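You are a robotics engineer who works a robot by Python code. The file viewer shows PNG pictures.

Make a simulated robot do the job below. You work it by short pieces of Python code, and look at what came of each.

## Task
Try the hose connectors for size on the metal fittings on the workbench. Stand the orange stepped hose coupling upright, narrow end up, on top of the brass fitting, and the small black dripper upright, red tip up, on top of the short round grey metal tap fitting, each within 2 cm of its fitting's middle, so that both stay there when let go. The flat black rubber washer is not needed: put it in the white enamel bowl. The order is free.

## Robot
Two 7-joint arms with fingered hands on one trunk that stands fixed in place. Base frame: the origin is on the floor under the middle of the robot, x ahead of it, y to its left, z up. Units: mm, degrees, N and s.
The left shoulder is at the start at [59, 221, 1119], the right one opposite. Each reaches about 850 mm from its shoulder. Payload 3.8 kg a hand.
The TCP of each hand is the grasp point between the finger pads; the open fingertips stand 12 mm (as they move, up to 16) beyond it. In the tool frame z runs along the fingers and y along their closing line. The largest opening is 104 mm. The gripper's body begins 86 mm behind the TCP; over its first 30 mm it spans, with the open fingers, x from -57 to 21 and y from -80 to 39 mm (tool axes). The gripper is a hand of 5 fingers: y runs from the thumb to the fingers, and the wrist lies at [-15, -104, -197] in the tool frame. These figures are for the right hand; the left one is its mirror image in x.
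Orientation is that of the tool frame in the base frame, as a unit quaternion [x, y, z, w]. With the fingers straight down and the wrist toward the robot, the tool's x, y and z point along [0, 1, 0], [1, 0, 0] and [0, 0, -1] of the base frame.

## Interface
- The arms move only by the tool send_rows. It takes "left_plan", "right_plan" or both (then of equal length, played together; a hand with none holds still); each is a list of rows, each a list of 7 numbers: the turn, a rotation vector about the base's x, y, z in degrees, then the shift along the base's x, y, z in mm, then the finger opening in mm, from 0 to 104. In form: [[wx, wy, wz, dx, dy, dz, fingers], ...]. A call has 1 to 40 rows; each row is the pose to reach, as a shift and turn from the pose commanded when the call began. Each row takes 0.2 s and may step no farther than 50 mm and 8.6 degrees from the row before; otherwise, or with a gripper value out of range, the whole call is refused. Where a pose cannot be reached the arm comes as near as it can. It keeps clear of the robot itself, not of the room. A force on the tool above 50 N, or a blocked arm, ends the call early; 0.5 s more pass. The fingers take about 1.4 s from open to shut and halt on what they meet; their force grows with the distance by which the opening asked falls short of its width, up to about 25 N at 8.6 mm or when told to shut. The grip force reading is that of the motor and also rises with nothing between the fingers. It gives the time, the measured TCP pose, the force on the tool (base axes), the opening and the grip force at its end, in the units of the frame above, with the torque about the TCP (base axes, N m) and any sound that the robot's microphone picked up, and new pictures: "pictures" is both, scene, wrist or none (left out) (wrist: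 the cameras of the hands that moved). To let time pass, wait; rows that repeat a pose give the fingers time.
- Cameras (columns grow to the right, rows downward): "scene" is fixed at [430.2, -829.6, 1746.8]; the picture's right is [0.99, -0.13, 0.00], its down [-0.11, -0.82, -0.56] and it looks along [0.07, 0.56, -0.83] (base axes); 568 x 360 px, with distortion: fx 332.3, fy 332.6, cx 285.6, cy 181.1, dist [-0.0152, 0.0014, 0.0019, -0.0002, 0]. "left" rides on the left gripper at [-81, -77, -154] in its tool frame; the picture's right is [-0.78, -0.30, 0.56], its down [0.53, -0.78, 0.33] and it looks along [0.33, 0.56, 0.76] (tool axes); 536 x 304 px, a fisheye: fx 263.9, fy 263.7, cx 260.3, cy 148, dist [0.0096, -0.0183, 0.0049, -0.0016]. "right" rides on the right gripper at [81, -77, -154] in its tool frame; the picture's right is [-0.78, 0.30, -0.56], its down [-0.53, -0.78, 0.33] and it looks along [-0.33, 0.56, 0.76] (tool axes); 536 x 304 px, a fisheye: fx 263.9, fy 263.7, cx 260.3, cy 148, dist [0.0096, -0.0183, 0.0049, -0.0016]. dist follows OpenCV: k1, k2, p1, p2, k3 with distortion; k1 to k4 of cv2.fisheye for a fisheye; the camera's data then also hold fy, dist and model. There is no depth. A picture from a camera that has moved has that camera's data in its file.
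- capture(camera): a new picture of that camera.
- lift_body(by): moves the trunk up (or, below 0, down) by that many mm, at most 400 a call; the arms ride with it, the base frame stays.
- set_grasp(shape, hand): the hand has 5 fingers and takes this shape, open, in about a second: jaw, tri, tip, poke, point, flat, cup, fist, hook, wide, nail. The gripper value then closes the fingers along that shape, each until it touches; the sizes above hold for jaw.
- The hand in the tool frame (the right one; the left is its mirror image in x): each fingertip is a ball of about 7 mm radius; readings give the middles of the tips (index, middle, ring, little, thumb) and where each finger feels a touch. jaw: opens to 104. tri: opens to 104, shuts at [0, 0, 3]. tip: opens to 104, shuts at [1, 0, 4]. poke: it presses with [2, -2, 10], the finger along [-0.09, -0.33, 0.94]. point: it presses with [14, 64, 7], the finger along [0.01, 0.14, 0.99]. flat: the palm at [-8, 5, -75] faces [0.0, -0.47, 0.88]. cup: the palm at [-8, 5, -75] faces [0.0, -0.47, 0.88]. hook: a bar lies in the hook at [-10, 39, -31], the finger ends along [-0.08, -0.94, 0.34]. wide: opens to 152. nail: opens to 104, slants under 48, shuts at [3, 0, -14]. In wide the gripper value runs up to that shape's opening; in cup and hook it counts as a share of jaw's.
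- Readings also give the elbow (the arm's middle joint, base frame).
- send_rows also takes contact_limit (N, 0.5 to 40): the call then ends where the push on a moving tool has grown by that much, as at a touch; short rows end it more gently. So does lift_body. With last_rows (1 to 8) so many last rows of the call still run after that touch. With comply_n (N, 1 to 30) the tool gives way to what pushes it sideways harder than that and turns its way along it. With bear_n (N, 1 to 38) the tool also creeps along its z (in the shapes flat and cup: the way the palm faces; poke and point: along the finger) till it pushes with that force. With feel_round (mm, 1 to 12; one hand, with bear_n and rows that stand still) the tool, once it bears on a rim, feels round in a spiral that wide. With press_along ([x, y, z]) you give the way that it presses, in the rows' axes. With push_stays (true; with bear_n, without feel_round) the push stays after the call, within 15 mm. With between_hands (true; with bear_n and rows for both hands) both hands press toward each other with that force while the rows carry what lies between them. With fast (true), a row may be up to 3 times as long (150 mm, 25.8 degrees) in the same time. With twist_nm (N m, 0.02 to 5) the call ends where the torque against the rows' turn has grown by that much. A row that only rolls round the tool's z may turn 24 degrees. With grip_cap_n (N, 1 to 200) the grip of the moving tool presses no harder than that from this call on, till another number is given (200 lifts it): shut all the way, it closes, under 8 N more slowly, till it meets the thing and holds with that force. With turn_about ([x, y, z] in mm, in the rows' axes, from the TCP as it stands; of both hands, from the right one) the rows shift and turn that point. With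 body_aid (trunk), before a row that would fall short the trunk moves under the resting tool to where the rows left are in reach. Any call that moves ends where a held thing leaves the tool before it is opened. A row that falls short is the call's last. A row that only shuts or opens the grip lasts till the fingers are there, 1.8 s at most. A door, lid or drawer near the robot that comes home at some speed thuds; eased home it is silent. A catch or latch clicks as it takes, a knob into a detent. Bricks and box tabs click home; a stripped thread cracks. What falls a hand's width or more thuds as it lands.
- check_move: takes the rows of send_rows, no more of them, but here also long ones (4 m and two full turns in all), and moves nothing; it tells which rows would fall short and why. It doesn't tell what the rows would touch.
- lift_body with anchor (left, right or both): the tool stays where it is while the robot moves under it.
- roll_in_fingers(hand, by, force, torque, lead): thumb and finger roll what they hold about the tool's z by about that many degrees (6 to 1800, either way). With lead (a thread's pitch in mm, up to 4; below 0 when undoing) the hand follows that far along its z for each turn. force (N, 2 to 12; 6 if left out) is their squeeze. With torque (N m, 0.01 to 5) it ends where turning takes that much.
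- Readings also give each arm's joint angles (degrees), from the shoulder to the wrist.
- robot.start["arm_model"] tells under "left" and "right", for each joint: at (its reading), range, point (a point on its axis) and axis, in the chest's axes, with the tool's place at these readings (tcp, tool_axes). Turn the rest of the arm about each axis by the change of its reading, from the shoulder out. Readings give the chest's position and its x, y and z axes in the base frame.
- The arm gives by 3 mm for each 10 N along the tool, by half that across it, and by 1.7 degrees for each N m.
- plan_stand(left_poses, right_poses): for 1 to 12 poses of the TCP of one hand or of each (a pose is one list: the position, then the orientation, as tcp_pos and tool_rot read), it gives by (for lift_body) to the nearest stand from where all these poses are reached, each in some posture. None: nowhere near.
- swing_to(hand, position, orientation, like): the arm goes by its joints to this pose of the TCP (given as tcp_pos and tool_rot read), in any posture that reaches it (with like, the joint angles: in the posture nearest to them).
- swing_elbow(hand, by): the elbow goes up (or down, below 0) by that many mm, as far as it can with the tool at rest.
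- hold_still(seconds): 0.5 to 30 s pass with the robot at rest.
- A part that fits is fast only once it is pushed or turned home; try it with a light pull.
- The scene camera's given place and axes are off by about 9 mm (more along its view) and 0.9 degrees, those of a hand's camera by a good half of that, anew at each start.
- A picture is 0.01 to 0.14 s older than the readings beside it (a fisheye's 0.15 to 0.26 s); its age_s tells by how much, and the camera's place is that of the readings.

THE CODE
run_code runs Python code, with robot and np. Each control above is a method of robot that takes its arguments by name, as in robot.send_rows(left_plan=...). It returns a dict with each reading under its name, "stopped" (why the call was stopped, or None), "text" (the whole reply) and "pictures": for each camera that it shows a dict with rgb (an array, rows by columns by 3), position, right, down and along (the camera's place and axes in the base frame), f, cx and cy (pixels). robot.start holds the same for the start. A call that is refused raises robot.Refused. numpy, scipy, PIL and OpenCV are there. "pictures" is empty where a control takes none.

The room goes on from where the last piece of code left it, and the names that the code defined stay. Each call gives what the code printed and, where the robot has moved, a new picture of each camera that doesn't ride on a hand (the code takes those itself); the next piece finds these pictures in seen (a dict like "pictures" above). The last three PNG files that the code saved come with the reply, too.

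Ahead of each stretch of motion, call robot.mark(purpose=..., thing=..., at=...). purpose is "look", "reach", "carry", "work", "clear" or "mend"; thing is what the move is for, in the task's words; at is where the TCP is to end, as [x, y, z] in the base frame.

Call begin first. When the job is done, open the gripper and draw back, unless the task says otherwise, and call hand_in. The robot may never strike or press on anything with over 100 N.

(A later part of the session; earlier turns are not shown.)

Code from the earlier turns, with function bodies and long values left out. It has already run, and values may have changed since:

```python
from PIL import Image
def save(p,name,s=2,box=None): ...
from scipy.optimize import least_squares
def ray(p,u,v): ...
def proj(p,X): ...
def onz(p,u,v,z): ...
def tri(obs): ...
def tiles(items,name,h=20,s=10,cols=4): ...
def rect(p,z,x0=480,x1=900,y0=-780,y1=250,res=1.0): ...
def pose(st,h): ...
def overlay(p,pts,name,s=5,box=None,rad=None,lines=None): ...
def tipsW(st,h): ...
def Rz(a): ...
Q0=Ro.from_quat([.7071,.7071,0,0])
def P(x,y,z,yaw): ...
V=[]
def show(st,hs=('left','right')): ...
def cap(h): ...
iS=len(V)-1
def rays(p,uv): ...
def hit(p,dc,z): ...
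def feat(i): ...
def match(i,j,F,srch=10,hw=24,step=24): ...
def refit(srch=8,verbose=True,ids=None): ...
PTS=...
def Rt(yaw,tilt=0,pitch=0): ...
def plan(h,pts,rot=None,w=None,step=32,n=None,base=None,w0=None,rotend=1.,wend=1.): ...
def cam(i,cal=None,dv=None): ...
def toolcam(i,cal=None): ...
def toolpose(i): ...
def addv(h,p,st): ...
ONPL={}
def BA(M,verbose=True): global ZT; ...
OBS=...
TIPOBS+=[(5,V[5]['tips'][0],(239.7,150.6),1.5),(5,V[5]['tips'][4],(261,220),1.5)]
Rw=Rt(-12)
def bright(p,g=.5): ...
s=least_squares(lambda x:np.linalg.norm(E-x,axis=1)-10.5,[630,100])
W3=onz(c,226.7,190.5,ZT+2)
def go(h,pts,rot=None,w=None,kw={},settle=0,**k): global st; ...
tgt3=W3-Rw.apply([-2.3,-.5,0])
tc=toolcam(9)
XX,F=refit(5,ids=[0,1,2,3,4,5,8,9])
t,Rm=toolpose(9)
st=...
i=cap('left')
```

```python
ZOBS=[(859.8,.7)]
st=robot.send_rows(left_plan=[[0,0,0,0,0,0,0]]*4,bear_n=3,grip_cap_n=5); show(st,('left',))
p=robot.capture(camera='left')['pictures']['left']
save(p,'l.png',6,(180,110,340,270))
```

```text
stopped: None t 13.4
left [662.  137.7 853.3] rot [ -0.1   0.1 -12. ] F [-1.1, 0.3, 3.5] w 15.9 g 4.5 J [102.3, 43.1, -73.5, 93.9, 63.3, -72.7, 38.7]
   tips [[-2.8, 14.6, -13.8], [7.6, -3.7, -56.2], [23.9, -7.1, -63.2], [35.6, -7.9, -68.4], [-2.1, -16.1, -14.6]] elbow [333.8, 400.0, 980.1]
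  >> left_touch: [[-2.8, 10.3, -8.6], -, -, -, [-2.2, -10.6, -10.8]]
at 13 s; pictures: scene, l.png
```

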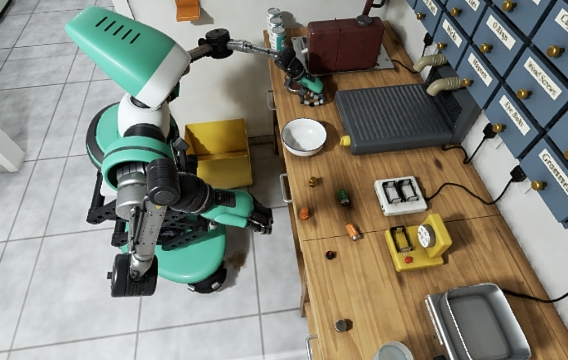

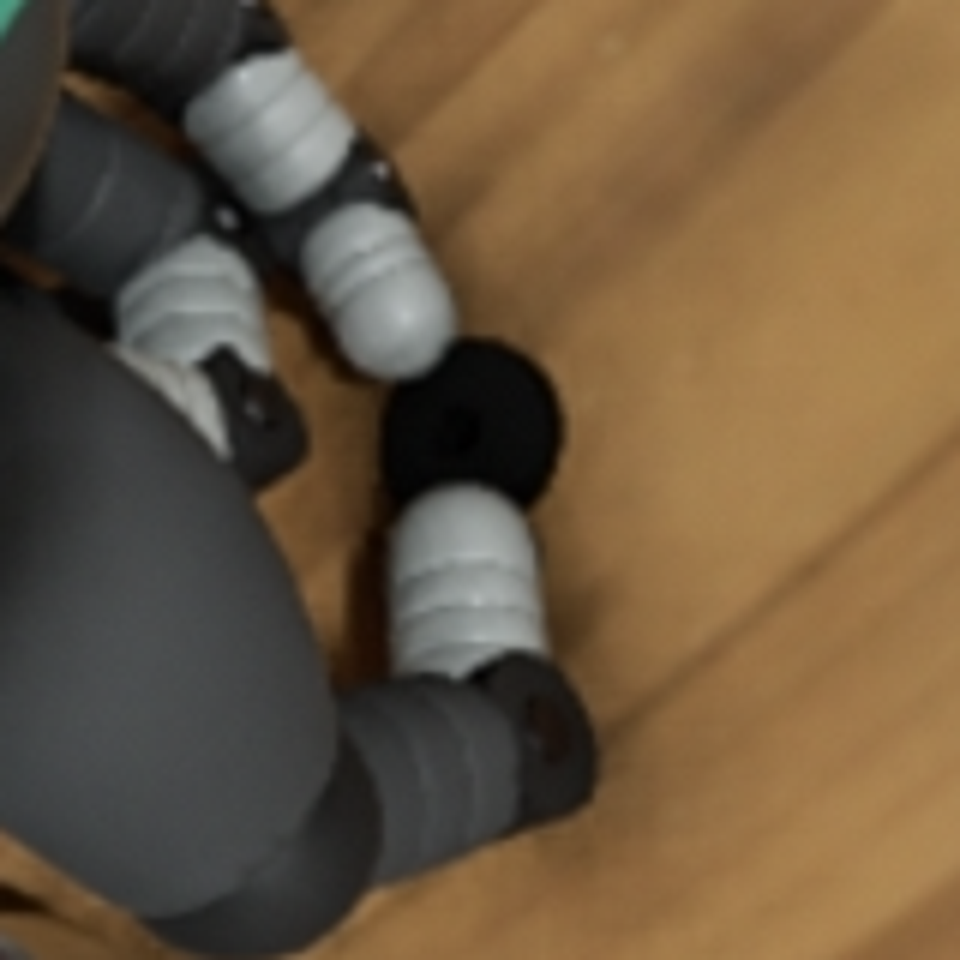

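```python
def rimpts(i):
    im=np.asarray(V[i]['p']['rgb']).astype(float); r,g,b=im[...,0],im[...,1],im[...,2]
    m=(b-r>22)&(b-g>16)&(r<110)
    vv,uu=np.nonzero(m); X=hit(cam(i),rays(cam(i),np.c_[uu,vv]),912)
    k=abs(np.hypot(X[:,0]-592,X[:,1]+66)-76)<18
    return rays(cam(i),np.c_[uu,vv][k])
RP={i:rimpts(i) for i in (0,2,5,8)}
s=least_squares(lambda x:np.concatenate([np.linalg.norm(hit(cam(i),d,x[2])[:,:2]-x[:2],axis=1)-x[3] for i,d in RP.items()]),[592,-66,912,76],loss='soft_l1'); BOWL=s.x; print('bowl',BOWL,{i:len(d) for i,d in RP.items()})
robot.mark(purpose='carry',thing='flat black rubber washer',at=[float(BOWL[0]),float(BOWL[1]),875])
st=robot.send_rows(left_plan=[[0,0,0,0,0,8*k,0] for k in (1,2,3,4)]); show(st,('left',))
p=robot.capture(camera='left')['pictures']['left']
save(p,'l.png',6,(180,110,340,270))
```

```text
Traceback (most recent call last):
  File "code24", line 8, in <module>
    RP={i:rimpts(i) for i in (0,2,5,8)}
          ~~~~~~^^^
  File "code24", line 7, in rimpts
    return rays(cam(i),np.c_[uu,vv][k])
  File "code7", line 17, in rays
    xy=(cv2.fisheye.undistortPoints if p['model']=='fisheye' else cv2.undistortPoints)(pt,K,np.array(p['dist'],float))[:,0]
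       ~~~~~~~~~~~~~~~~~~~~~~~~~~~~~~~~~~~~~~~~~~~~~~~~~~~~~~~~~~~~~~~~~~~~~~~~~~~~~~~~~~~~~~~~~~~~~~~~~~~~~~~~~~~~~~~^^^^^
TypeError: 'NoneType' object is not subscriptable
at 13 s; pictures: none, as the robot has not moved
```

```python
RP={i:rimpts(i) for i in (2,5,8,9)}
s=least_squares(lambda x:np.concatenate([np.linalg.norm(hit(cam(i),d,x[2])[:,:2]-x[:2],axis=1)-x[3] for i,d in RP.items()]),[592,-66,912,76],loss='soft_l1'); BOWL=s.x; print('bowl',BOWL,{i:len(d) for i,d in RP.items()})
robot.mark(purpose='carry',thing='flat black rubber washer',at=[float(BOWL[0]),float(BOWL[1]),875])
st=robot.send_rows(left_plan=[[0,0,0,0,0,8*k,0] for k in (1,2,3,4)]); show(st,('left',))
p=robot.capture(camera='left')['pictures']['left']
save(p,'l.png',6,(180,110,340,270))
```

```text
bowl [594.5 -63.9 919.7  74.3] {2: 39, 5: 1042, 8: 1218, 9: 387}
stopped: None t 14.6
left [662.9 136.2 883.4] rot [  0.    0.  -12.2] F [0.1, 0.9, 0.5] w 15.5 g 5.0 J [104.8, 42.0, -71.7, 92.7, 65.3, -76.0, 37.4]
   tips [[-2.8, 14.6, -13.8], [7.9, -3.2, -56.9], [25.5, -6.6, -63.6], [35.8, -6.2, -69.1], [-2.1, -16.1, -14.6]] elbow [339.3, 397.6, 993.5]
  >> left_touch: [[-1.6, 10.2, -9.2], -, -, -, [-2.0, -10.5, -9.9]]
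at 15 s; pictures: scene, l.png
```

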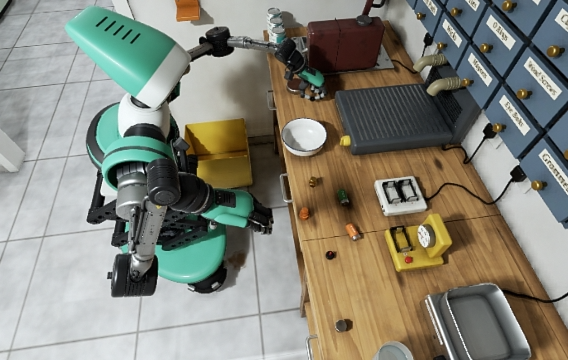

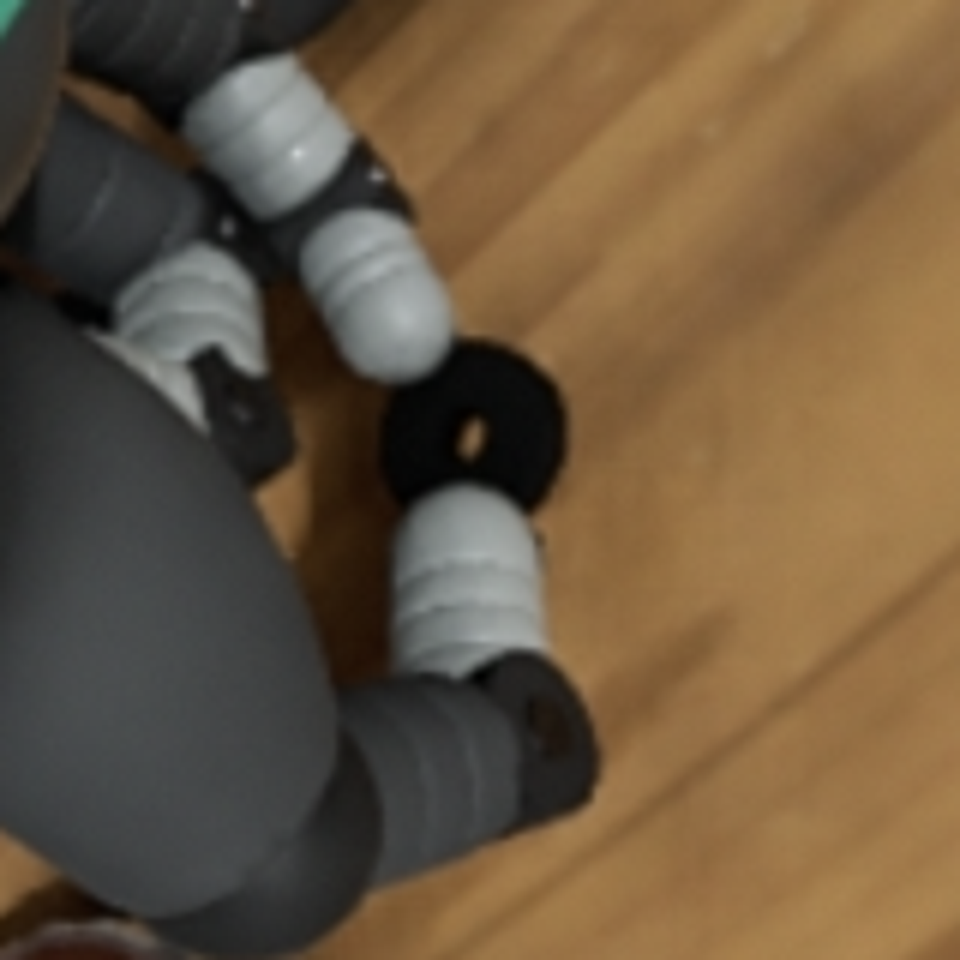

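```python
def circ(c,r,z,n=48): a=np.linspace(0,2*np.pi,n+1); return np.c_[c[0]+r*np.cos(a),c[1]+r*np.sin(a),np.full(n+1,z)]
ls=[circ(BOWL,74.3,919.7),circ(BOWL,67,895),circ(BOWL,57,878),circ(BOWL,38,864)]
a=overlay(cam(5),[],None,4,(290,0,536,190),lines=ls); b=overlay(cam(1),[],None,8,(20,0,110,70),lines=ls)
o=Image.new('RGB',(a.width+b.width,a.height));o.paste(a,(0,0));o.paste(b,(a.width,0));o.save('t.png')
t,Rm=toolpose(8)
for uv in ((290.3,103.5),(290.3,94),(321,100)):
    o,d=ray(cam(iS),*uv); X=o+d*(t[1]-o[1])/d[1]; print(Rm.T@(X-t))
Rb=Rt(-28); tb=np.r_[BOWL[:2],874]-Rb.apply([9,0,0]); print(tb)
pts=[(652,112,935),(625,40,955),(tb[0]+3,tb[1]+15,945),(tb[0],tb[1],910),tb]
print(robot.check_move(left_plan=plan('left',pts,Rb,0,w0=0,rotend=.75))['text'])
```

```text
[-11.2 -52.5 -23.8]
[-11.3 -53.  -68.5]
[ 12.7  59.8 -25.7]
[590.3 -71.9 874. ]
every row is in reach
left fingertips at the last pose, as now bent (base frame): [[602.0, -81.0, 889.0], [591.0, -63.0, 932.0], [596.0, -46.0, 939.0], [602.0, -36.0, 944.0], [575.0, -65.0, 890.0]]
at 15 s; pictures: scene, t.png
```

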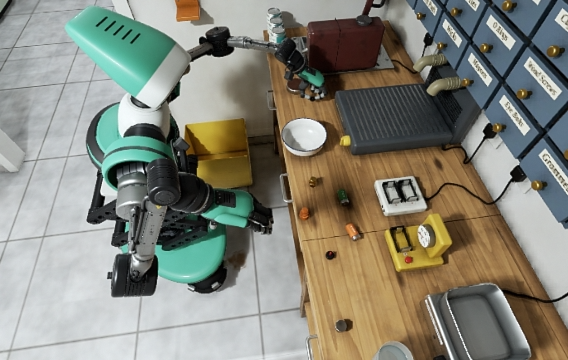

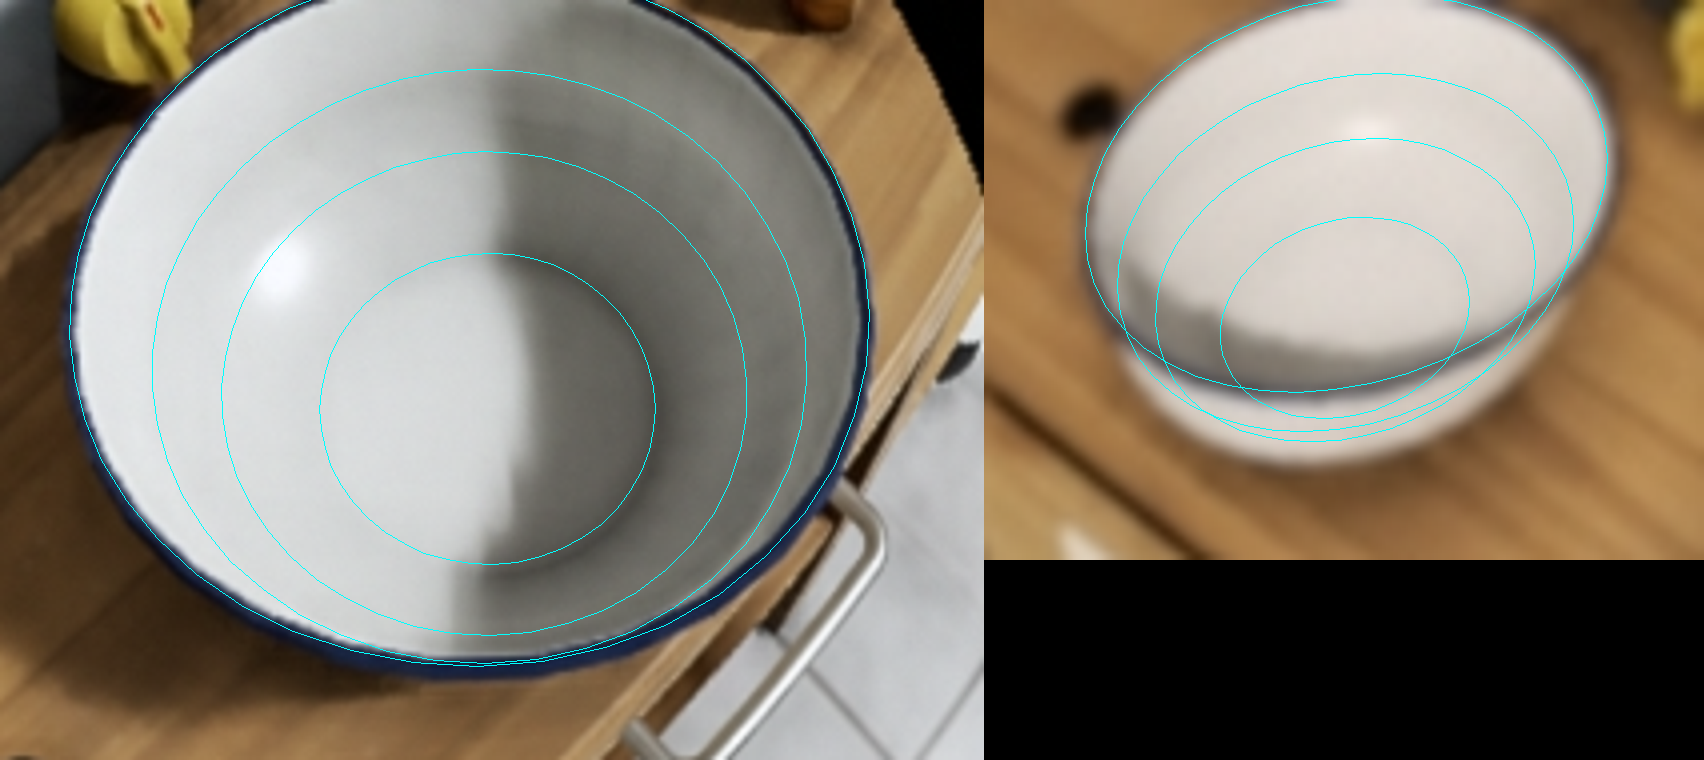

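```python
tb=np.r_[BOWL[:2],869]-Rb.apply([6,2,0]); print(tb)
pts=[(652,112,935),(625,40,955),(tb[0]+3,tb[1]+12,945),(tb[0],tb[1],915),tb]
go('left',pts,Rb,0,w0=0,rotend=.75,step=28,base=(np.array([662.8,137.3,884.3]),Rw.as_matrix()),settle=1)
i=cap('left');print(i);save(V[i]['p'],'l.png',3)
```

```text
[590.  -68.3 869. ]
stopped: None t 18.0
left [589.6 -68.4 867.5] rot [  0.    0.  -28.2] F [-0.1, 0.5, 0.3] w 15.0 g 5.2 J [106.0, 19.7, -76.5, 93.9, 61.9, -76.5, 45.9]
   tips [[-2.8, 14.6, -13.8], [7.9, -3.2, -56.9], [25.5, -6.6, -63.6], [35.8, -6.2, -69.1], [-2.1, -16.1, -14.6]] elbow [387.9, 294.6, 995.6]
  >> left_touch: [[-2.2, 9.1, -8.5], -, -, -, [-3.1, -10.7, -10.4]]
11
at 18 s; pictures: scene, l.png
```

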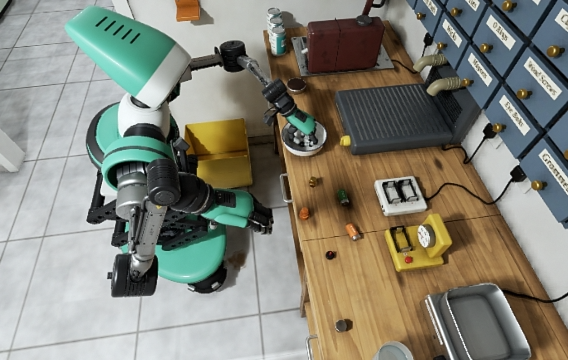

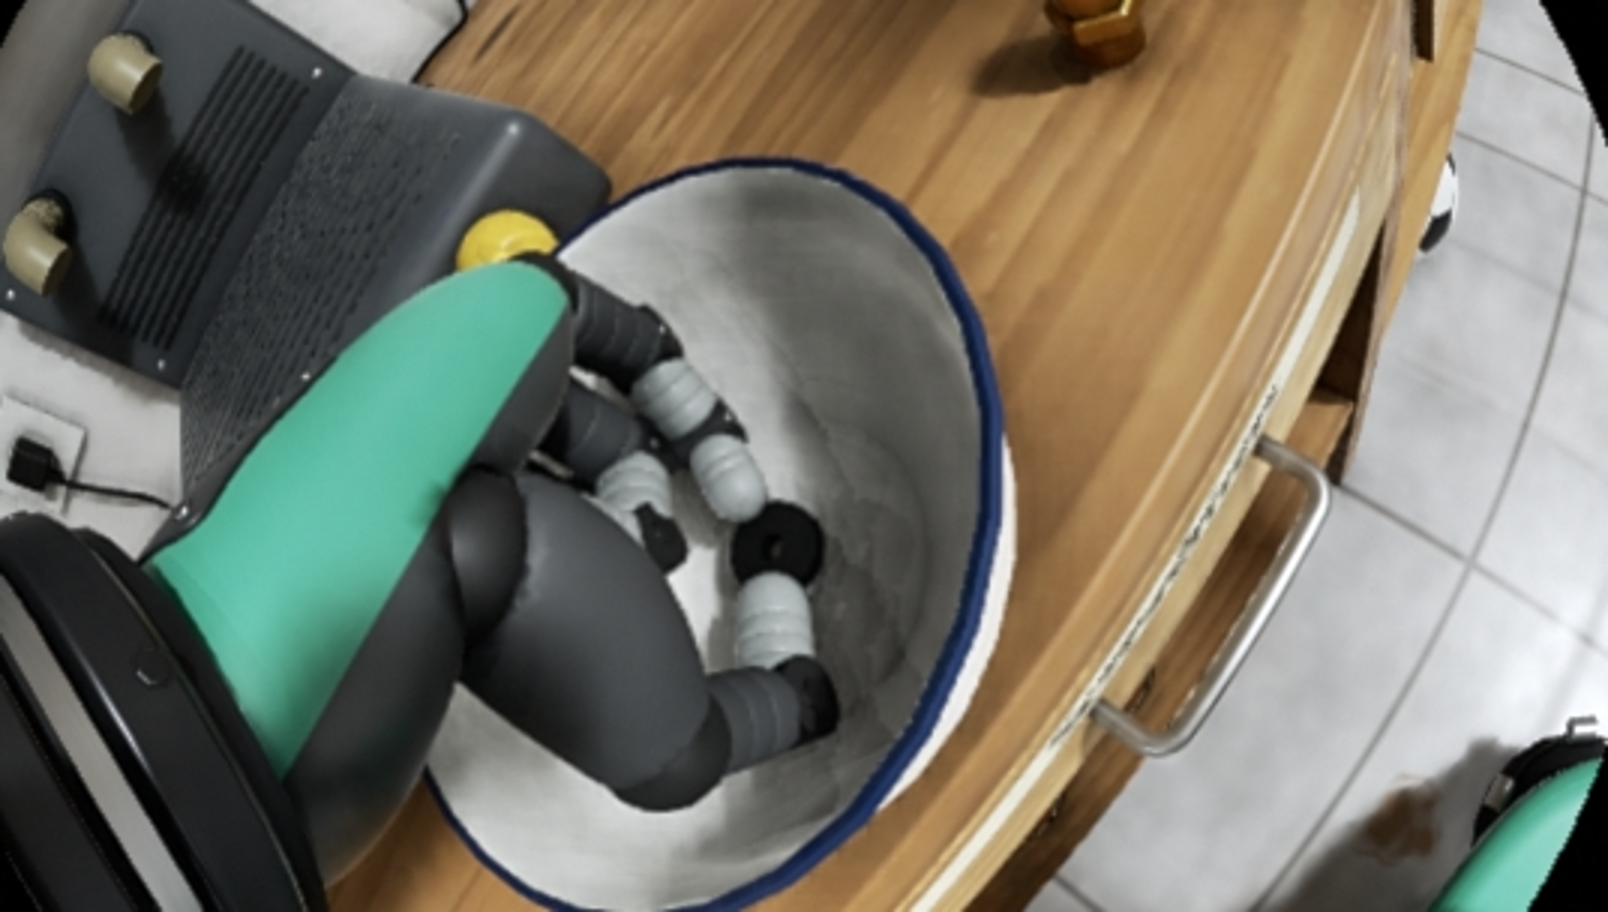

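```python
def simcam(h,t,Rr):
    i=0 if h=='left' else 1; p=dict(toolcam(i)); Rm=Rr.as_matrix()
    p['position']=np.array(t)+Rm@p['position']
    for k in('right','down','along'): p[k]=Rm@p[k]
    return p
park=np.array([570,0,1000.])
pc=simcam('left',park,Rb); print(pc['position'],proj(pc,[XX['brass_top'],XX['brass_top']+[0,0,45],XX['orange_top'],np.r_[BOWL[:2],864]]))
robot.mark(purpose='clear',thing='flat black rubber washer',at=[float(a) for a in park])
rows=[[0,0,0,0,0,0,29]]*2+plan('left',[(tb[0],tb[1],915),(tb[0]-2,tb[1]+8,955),park],Rb,29,w0=29,base=(tb,Rb.as_matrix()))
rows+=[rows[-1]]
st=robot.send_rows(left_plan=rows); show(st,('left',))
i=cap('left');print(i);save(V[i]['p'],'l.png',3)
```

```text
[ 466.7  -30.3 1146.3] [[400.   30.9]
 [392.7   4.5]
 [454.8 -16.9]
 [342.3 154.7]]
stopped: None t 21.5
left [570.6  -1.2 999.4] rot [  0.1  -0.1 -28.2] F [-0.2, -0.7, -0.7] w 28.2 g 0.0 J [115.7, 27.3, -66.2, 96.1, 75.1, -87.9, 39.0]
   tips [[-2.1, 20.6, -13.7], [9.0, -3.7, -47.0], [24.8, -6.6, -56.1], [35.2, -7.8, -61.8], [-1.6, -23.4, -15.5]] elbow [367.3, 330.6, 1047.9]
12
at 21 s; pictures: scene, l.png
```

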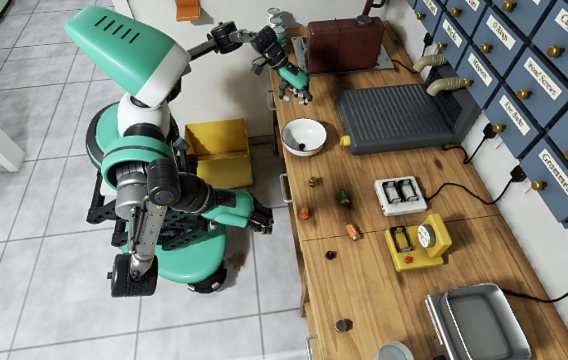

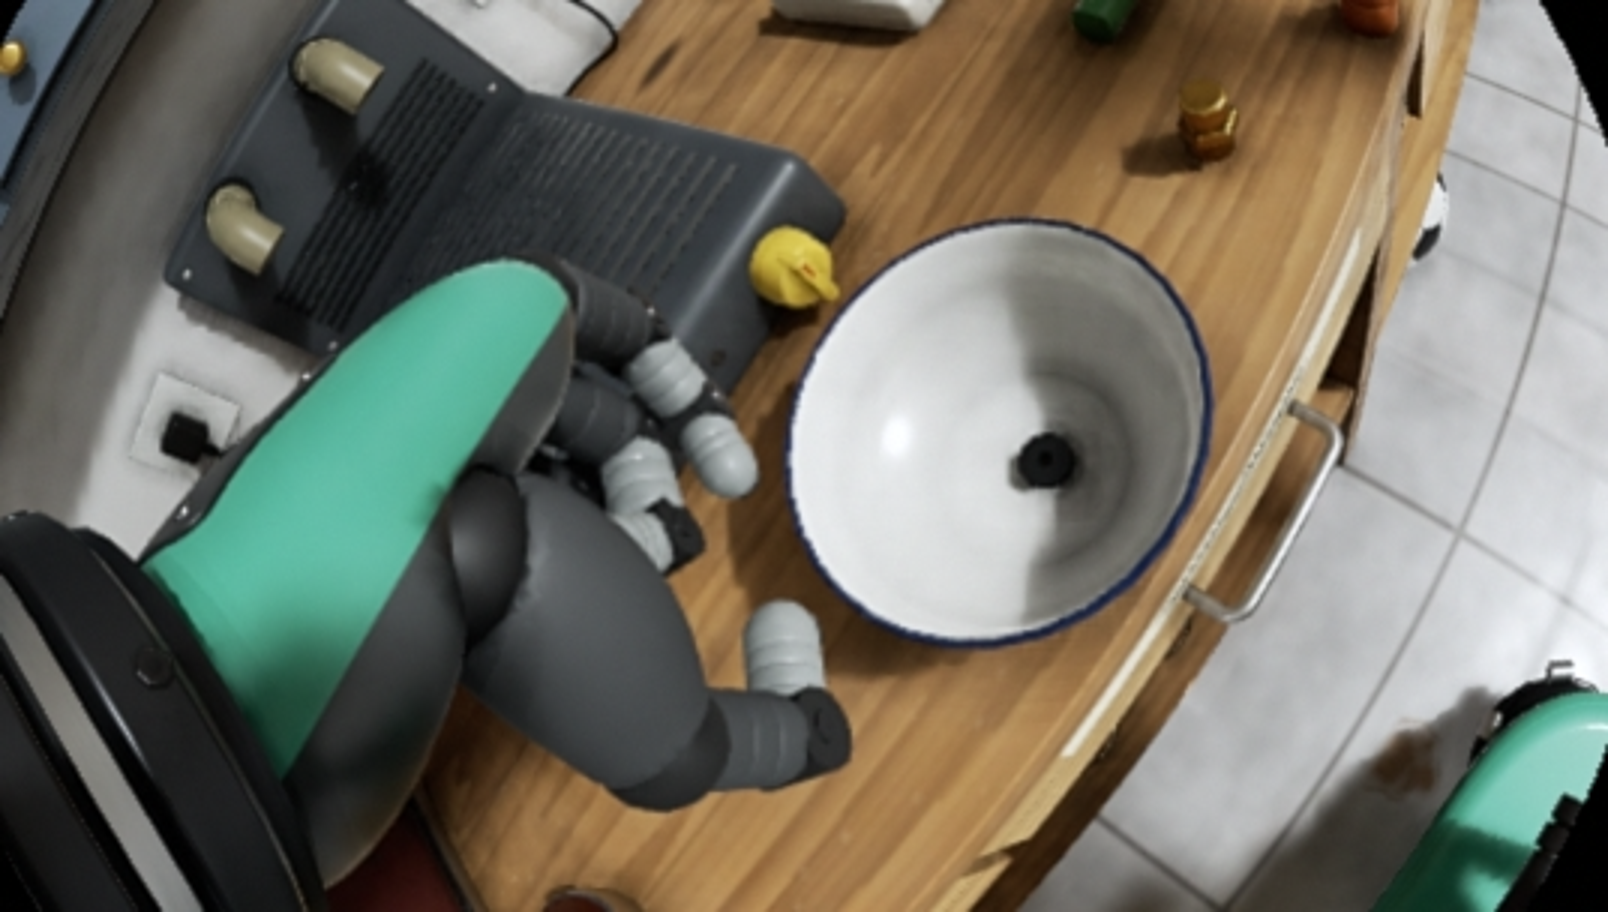

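```python
PTS['brass_top'].append((12,400.6,32.3))
XX,F=refit(5,ids=[0,1,2,3,4,5,8,9,12])
def cyl(c,prof):
    return [circ(c,r,z) for r,z in prof]
def sheet(items,name,h=20,s=10,cols=4):
    ims=[]
    for p,X,ls in items:
        u,v=np.round(proj(p,X)).astype(int)
        ims.append(overlay(p,[],None,s,(u-h,v-h,u+h,v+h),lines=ls))
    W=2*h*s; out=Image.new('RGB',(W*min(cols,len(ims)),W*((len(ims)+cols-1)//cols)))
    for k,im in enumerate(ims): out.paste(im,((k%cols)*W,(k//cols)*W))
    out.save(name)
B=XX['brass_top'];O=XX['orange_top'];D=XX['drip_top'];G=XX['grey_top']
lb=cyl(B,[(11,B[2]),(10.5,860)]); lo=cyl(O,[(8,O[2]),(8,O[2]-14),(12.5,O[2]-14),(16,860),(16,875)]); ld=cyl(D,[(3,D[2]),(12,860),(12,868)]); lg=cyl(G,[(15,G[2]),(15,860)])
sheet([(cam(k),B-[0,0,16],lb) for k in (2,12,3,iS)]+[(cam(k),O-[0,0,20],lo) for k in (0,2,3,iS)]+[(cam(k),D-[0,0,10],ld) for k in (0,3)]+[(cam(k),G-[0,0,10],lg) for k in (3,iS)],'t.png',h=19,s=10)
sheet([(cam(k),B-[0,0,16],[]) for k in (2,12,3,iS)],'t2.png',h=19,s=10)
```

```text
left [-0.31, 5.55, 6.53, -0.42, 0.1, 0.07] sd [0.57, 0.61, 0.83, 0.12, 0.11, 0.12]
right [2.08, 0.2, 2.28, -0.18, -0.57, -0.02] sd [0.8, 0.86, 1.32, 0.15, 0.13, 0.11]
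scene [-5.7, -14.44, 7.94, 0.2, 0.25, 0.72] sd [3.63, 2.67, 2.68, 0.13, 0.2, 0.19]
ZT 859.4 sd 0.6 pairs 32 med 0.1650690135975954
tips [[-0.4, 0.2], [-0.4, -0.5], [0.3, 0.5], [-0.0, -0.8], [0.0, -0.0], [-0.7, -0.6], [-0.2, 0.3], [0.4, -0.6], [1.5, 1.1], [-0.2, -0.1]]
dv {0: [-0.5, 0.1, 0.2], 1: [-1.2, -0.4, 1.0], 2: [1.4, 0.2, -2.2], 3: [0.9, -0.1, -0.9], 5: [-0.4, -0.2, 1.6], 6: [0.0, -0.0, -0.0], 7: [0.0, -0.0, -0.0], 8: [-0.9, -0.7, 0.7], 9: [-0.0, 1.1, -0.0], 10: [-0.0, 0.0, 0.0], 11: [0.0, 0.0, 0.0], 12: [0.8, -0.2, 0.1]}
brass_top [ 595.  -232.3  893.1] sd [1.  0.8 1.2] [[0.1, -0.2], [0.2, 0.9], [-0.2, 0.7], [-0.0, -0.2], [0.1, -0.0], [-0.8, -0.6]]
orange_top [ 548.1 -340.7  902.2] sd [1.1 0.9 1.3] [[-0.1, 0.0], [-0.0, 0.1], [-0.2, 0.1], [0.4, -0.1], [-0.2, -0.1]]
drip_top [ 596.2 -475.7  881.3] sd [1.6 1.1 1.8] [[0.0, 0.7], [0.3, -0.2], [0.3, -0.3], [-0.1, 0.2]]
grey_top [ 581.8 -662.8  881.2] sd [1.9 1.6 2. ] [[0.3, 0.1], [-0.3, -0.3], [-0.2, 0.1]]
washer [601.6  72.1 861.1] sd [1.  0.9 1.1] [[0.0, 0.0], [0.0, -0.2], [-0.4, -0.5], [0.1, -0.0]]
redbtn [ 797.1 -531.3  894.6] sd [2.4 1.4 2.2] [[0.0, -0.2], [-0.1, -0.1], [-0.1, 0.2]]
washer2 [661.1 135.3 862.1] sd [1.1 0.9 1.2] [[1.4, 0.3], [-1.0, -0.2]]
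at 21 s; pictures: t.png, t2.png
```

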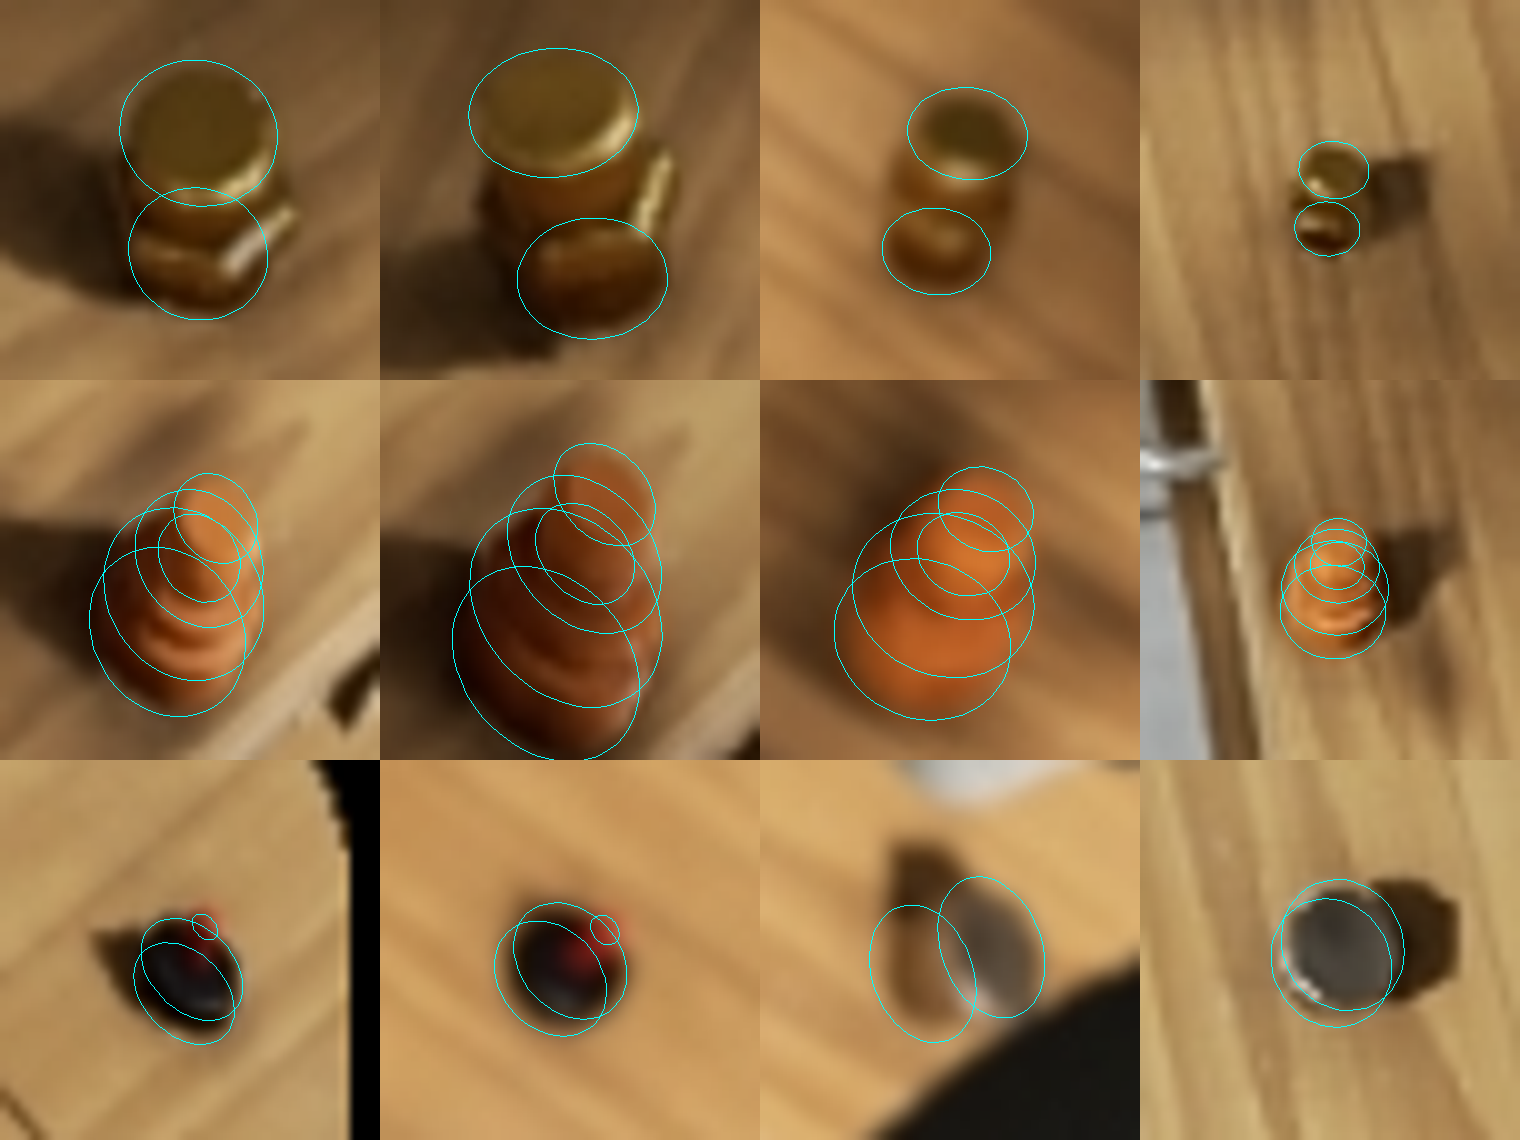

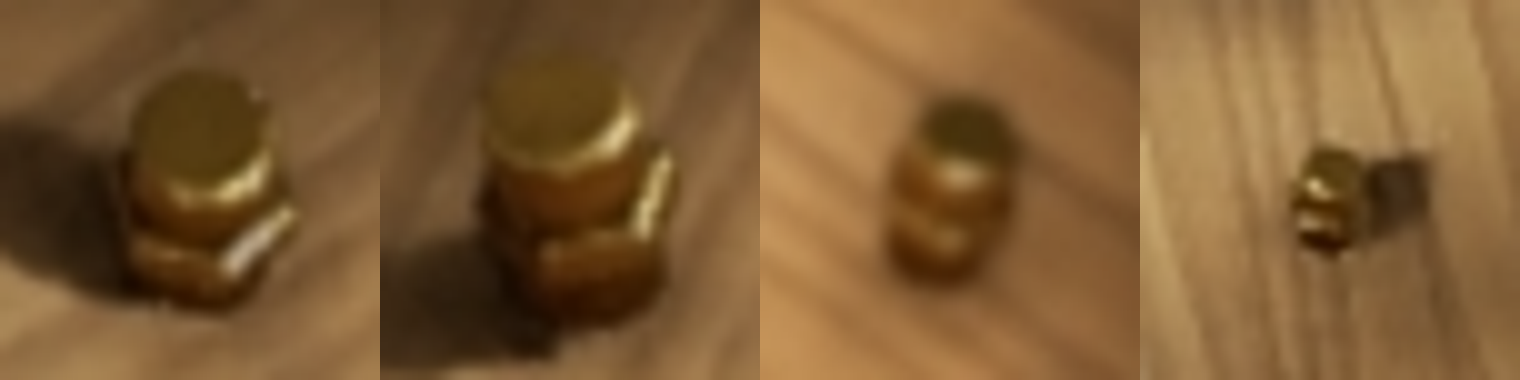

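```python
Ro1=Rt(-12)
hov=np.array([O[0],O[1],945.])
print(proj(simcam('right',hov,Ro1),[B,O,D]))
robot.mark(purpose='reach',thing='orange stepped hose coupling',at=[float(O[0]),float(O[1]),896])
st=robot.set_grasp(shape='tip',hand='right'); show(st,('right',))
base=(np.array([374.6,-463.7,1099.5]),Q0.as_matrix())
pts=[(500,-375,1020),hov]
txt=robot.check_move(right_plan=plan('right',pts,Ro1,42,base=base))['text']; print(txt)
if txt.startswith('every row'):
    go('right',pts,Ro1,42,base=base,settle=2,wend=.8)
    i=cap('right');print(i);save(V[i]['p'],'r.png',3)
```

```text
[[125.8 113.4]
 [231.8 205.2]
 [327.  198.1]]
stopped: None t 22.4
right [ 375.8 -461.8 1099.9] rot [ 0.   0.  -0.2] F [0.6, 1.2, 0.7] w 98.0 g 0.2 J [32.7, 85.3, 48.3, 104.9, 92.3, -115.5, 12.6]
   tips [[0.0, 57.8, 1.8], [-8.9, -2.6, -41.8], [-25.2, -6.9, -51.6], [-35.8, -8.9, -55.4], [0.5, -58.4, 1.7]] elbow [125.2, -513.3, 1006.9]
every row is in reach
right fingertips at the last pose, as now bent (base frame): [[605.0, -353.0, 944.0], [543.0, -348.0, 989.0], [536.0, -364.0, 998.0], [532.0, -375.0, 1004.0], [491.0, -328.0, 944.0]]
stopped: None t 25.5
right [ 549.2 -340.2  945.1] rot [ -0.2  -0.2 -11.8] F [-0.1, -0.3, 0.1] w 40.9 g 0.0 J [0.7, 108.4, 34.1, 114.6, 84.8, -70.3, 49.1]
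   tips [[0.1, 28.1, 4.0], [-9.2, -4.4, -47.4], [-25.2, -6.9, -54.8], [-36.3, -8.0, -62.0], [0.1, -29.3, 3.0]] elbow [158.3, -491.2, 1095.4]
13
at 26 s; pictures: scene, r.png
```

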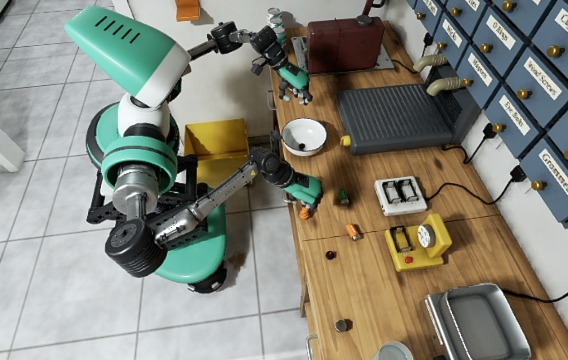

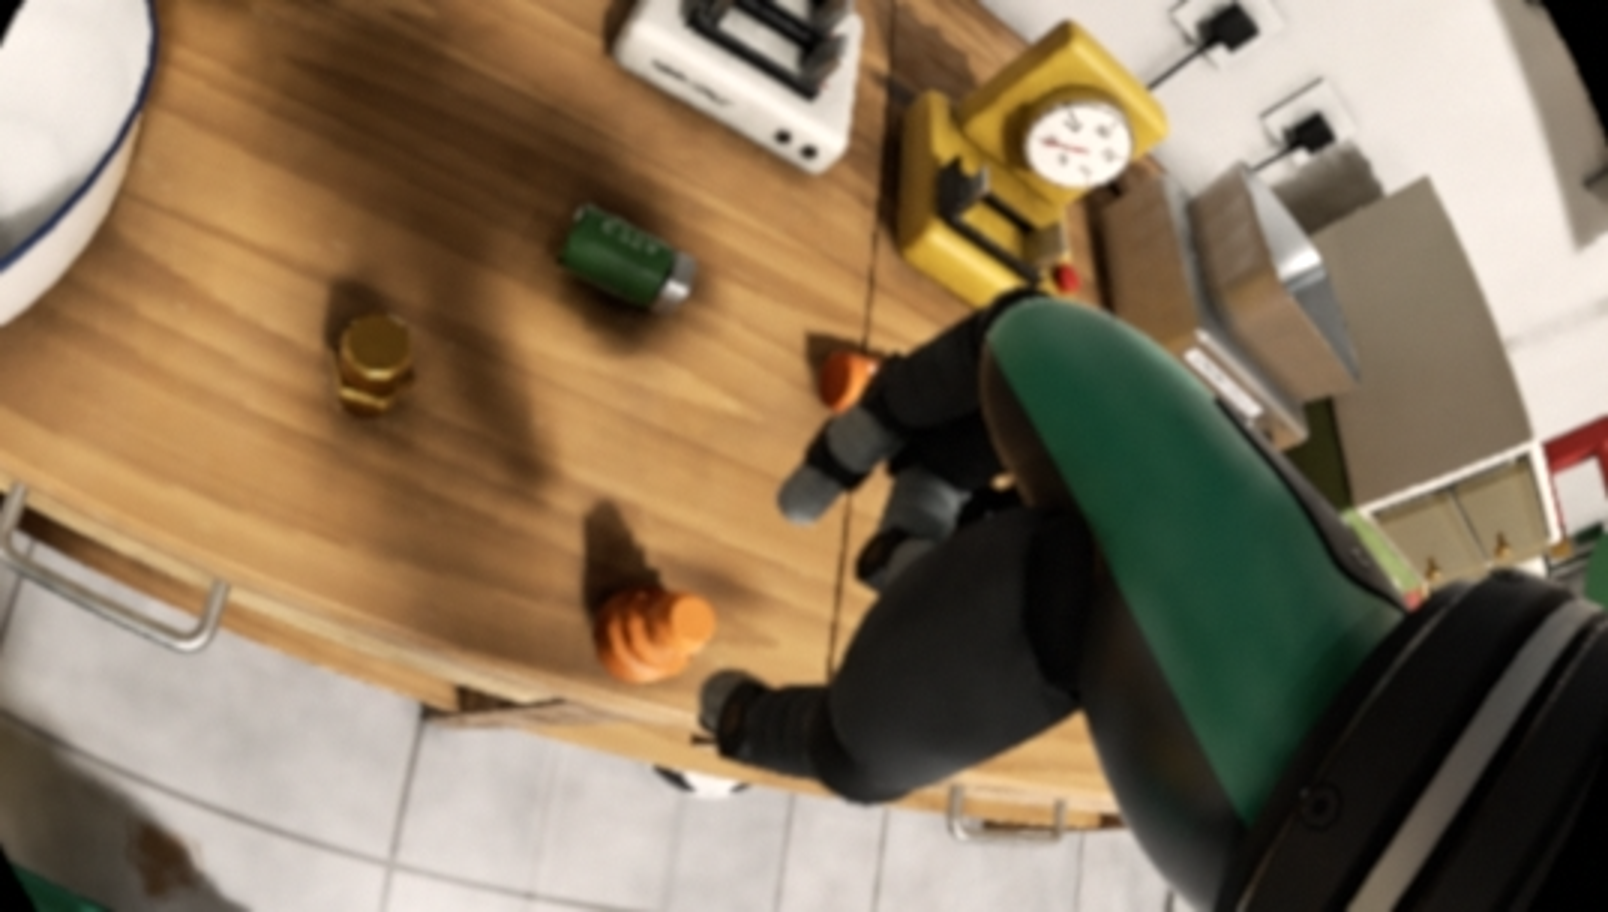

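```python
p=V[13]['p']
tiles([(p,(218,210)),(p,(124,120)),(bright(p),(268,165)),(bright(p),(242,233))],'t.png',h=26,s=11,cols=2)
print(proj(cam(13),[O,B]),proj(toolcam(13),V[13]['tips'][[0,4]]))
```

```text
[[231.8 206.5]
 [125.9 114. ]] [[267.8 165.4]
 [244.  233.8]]
at 26 s; pictures: t.png
```

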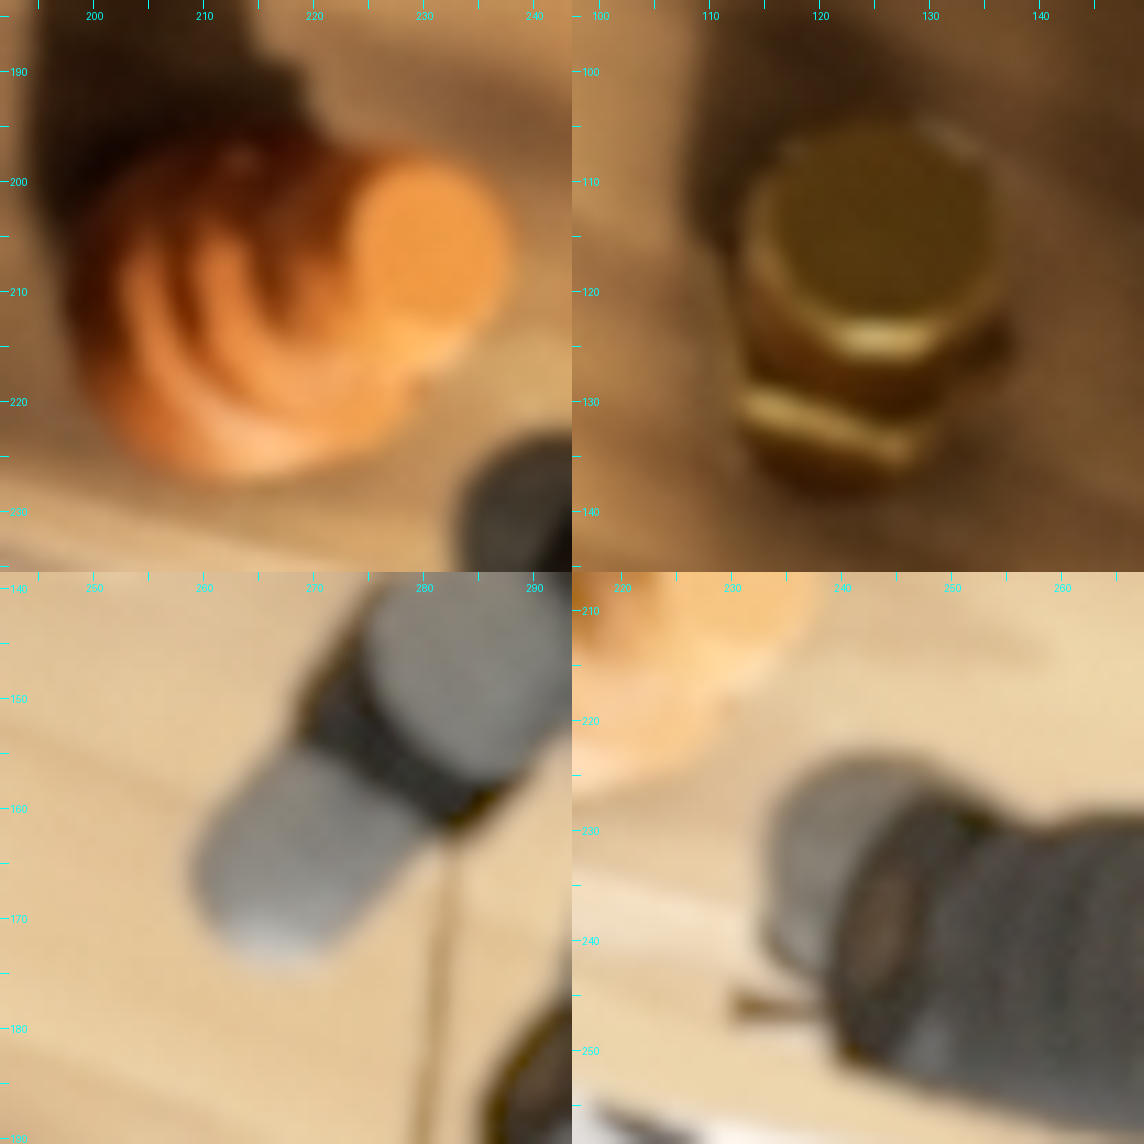

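```python
PTS['orange_top'].append((13,230.6,206.3)); PTS['brass_top'].append((13,125.2,113.3)); PTS['redbtn'].append((13,355.3,92.3))
TIPOBS+=[(13,V[13]['tips'][0],(267,166.3),1.2),(13,V[13]['tips'][4],(243.3,233.2),1.2)]
IDS=[0,1,2,3,4,5,8,9,12,13]
XX,F=refit(5,ids=IDS)
B=XX['brass_top'];O=XX['orange_top'];D=XX['drip_top'];G=XX['grey_top']
t,Rm=toolpose(13); print('hand',t,'cmd',hov)
g1=O-Ro1.apply([.3,-.5,0]); g1[2]=897; print(g1)
```

```text
left [-0.42, 5.59, 6.68, -0.42, 0.11, 0.05] sd [0.56, 0.58, 0.77, 0.12, 0.1, 0.11]
right [2.41, 0.16, 2.02, -0.18, -0.57, -0.04] sd [0.59, 0.67, 0.96, 0.13, 0.11, 0.09]
scene [-4.93, -14.59, 7.22, 0.19, 0.22, 0.71] sd [3.52, 2.54, 2.37, 0.13, 0.19, 0.17]
ZT 859.3 sd 0.6 pairs 38 med 0.16304315790158935
tips [[-0.3, 0.1], [-0.4, -0.5], [0.4, 0.5], [0.1, -0.7], [-0.2, 0.0], [-1.0, -0.6], [-0.5, 0.4], [0.1, -0.7], [1.6, 1.0], [-0.1, -0.1], [0.3, -0.7], [0.1, 0.5]]
dv {0: [-0.5, 0.1, 0.3], 1: [-1.1, -0.3, 0.9], 2: [1.5, 0.2, -2.1], 3: [1.0, -0.0, -1.1], 5: [-0.4, -0.2, 1.6], 6: [-0.0, -0.0, 0.0], 7: [0.0, 0.0, 0.0], 8: [-0.9, -0.7, 0.7], 9: [-0.0, 1.1, -0.1], 10: [-0.0, -0.0, 0.0], 11: [-0.0, 0.0, 0.0], 12: [0.8, -0.2, 0.1], 13: [-0.2, -0.3, 0.5]}
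brass_top [ 595.2 -232.1  893.2] sd [0.9 0.6 1.1] [[0.0, -0.2], [0.1, 0.9], [-0.3, 0.6], [-0.1, -0.4], [0.1, -0.1], [-0.9, -0.6], [0.1, 0.3]]
orange_top [ 548.3 -340.7  901.9] sd [0.9 0.8 1.2] [[-0.1, 0.1], [-0.0, 0.2], [-0.3, 0.2], [0.3, -0.1], [-0.2, -0.1], [0.2, -0.2]]
drip_top [ 596.5 -475.9  881.2] sd [1.4 1.  1.8] [[0.0, 0.7], [0.3, -0.2], [0.3, -0.3], [-0.2, 0.2]]
grey_top [ 582.2 -663.1  881.2] sd [1.7 1.4 2. ] [[0.3, 0.1], [-0.3, -0.3], [-0.2, 0.2]]
washer [601.7  72.2 861. ] sd [0.9 0.8 1.1] [[0.0, 0.0], [-0.0, -0.2], [-0.5, -0.5], [0.1, -0.0]]
redbtn [ 797.1 -531.6  895. ] sd [1.8 1.2 1.5] [[0.1, -0.1], [0.0, -0.1], [-0.2, 0.2], [-0.1, -0.1]]
washer2 [661.2 135.4 862. ] sd [1.1 0.9 1.1] [[1.4, 0.3], [-1.0, -0.2]]
hand [ 549.  -340.8  945.3] cmd [ 548.1 -340.7  945. ]
[ 548.7 -341.1  897. ]
at 26 s; pictures: none, as the robot has not moved
```

```python
go('right',[g1],Ro1,34,w0=42,n=4,base=(np.array([548.8,-340.7,945.2]),Ro1.as_matrix()),settle=2)
i=cap('right');print(i)
lo=cyl(O,[(7.5,O[2]),(7.5,885),(11.5,885),(15,859.6),(15,874)])
overlay(cam(i),list(tipsW(st,'right')[[0,4]]),'r.png',8,(195,140,315,260),lines=lo)
```

```text
stopped: None t 26.8
right [ 548.2 -341.   895.4] rot [ -0.1  -0.1 -11.8] F [0.8, -0.5, 0.2] w 35.0 g 0.0 J [-1.8, 105.4, 30.2, 118.3, 78.1, -66.3, 52.7]
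   tips [[1.4, 23.7, 4.3], [-9.2, -4.4, -47.4], [-25.2, -6.9, -54.8], [-36.3, -8.0, -62.0], [-0.1, -24.9, 2.8]] elbow [155.2, -499.7, 1080.1]
14
at 27 s; pictures: scene, r.png
```

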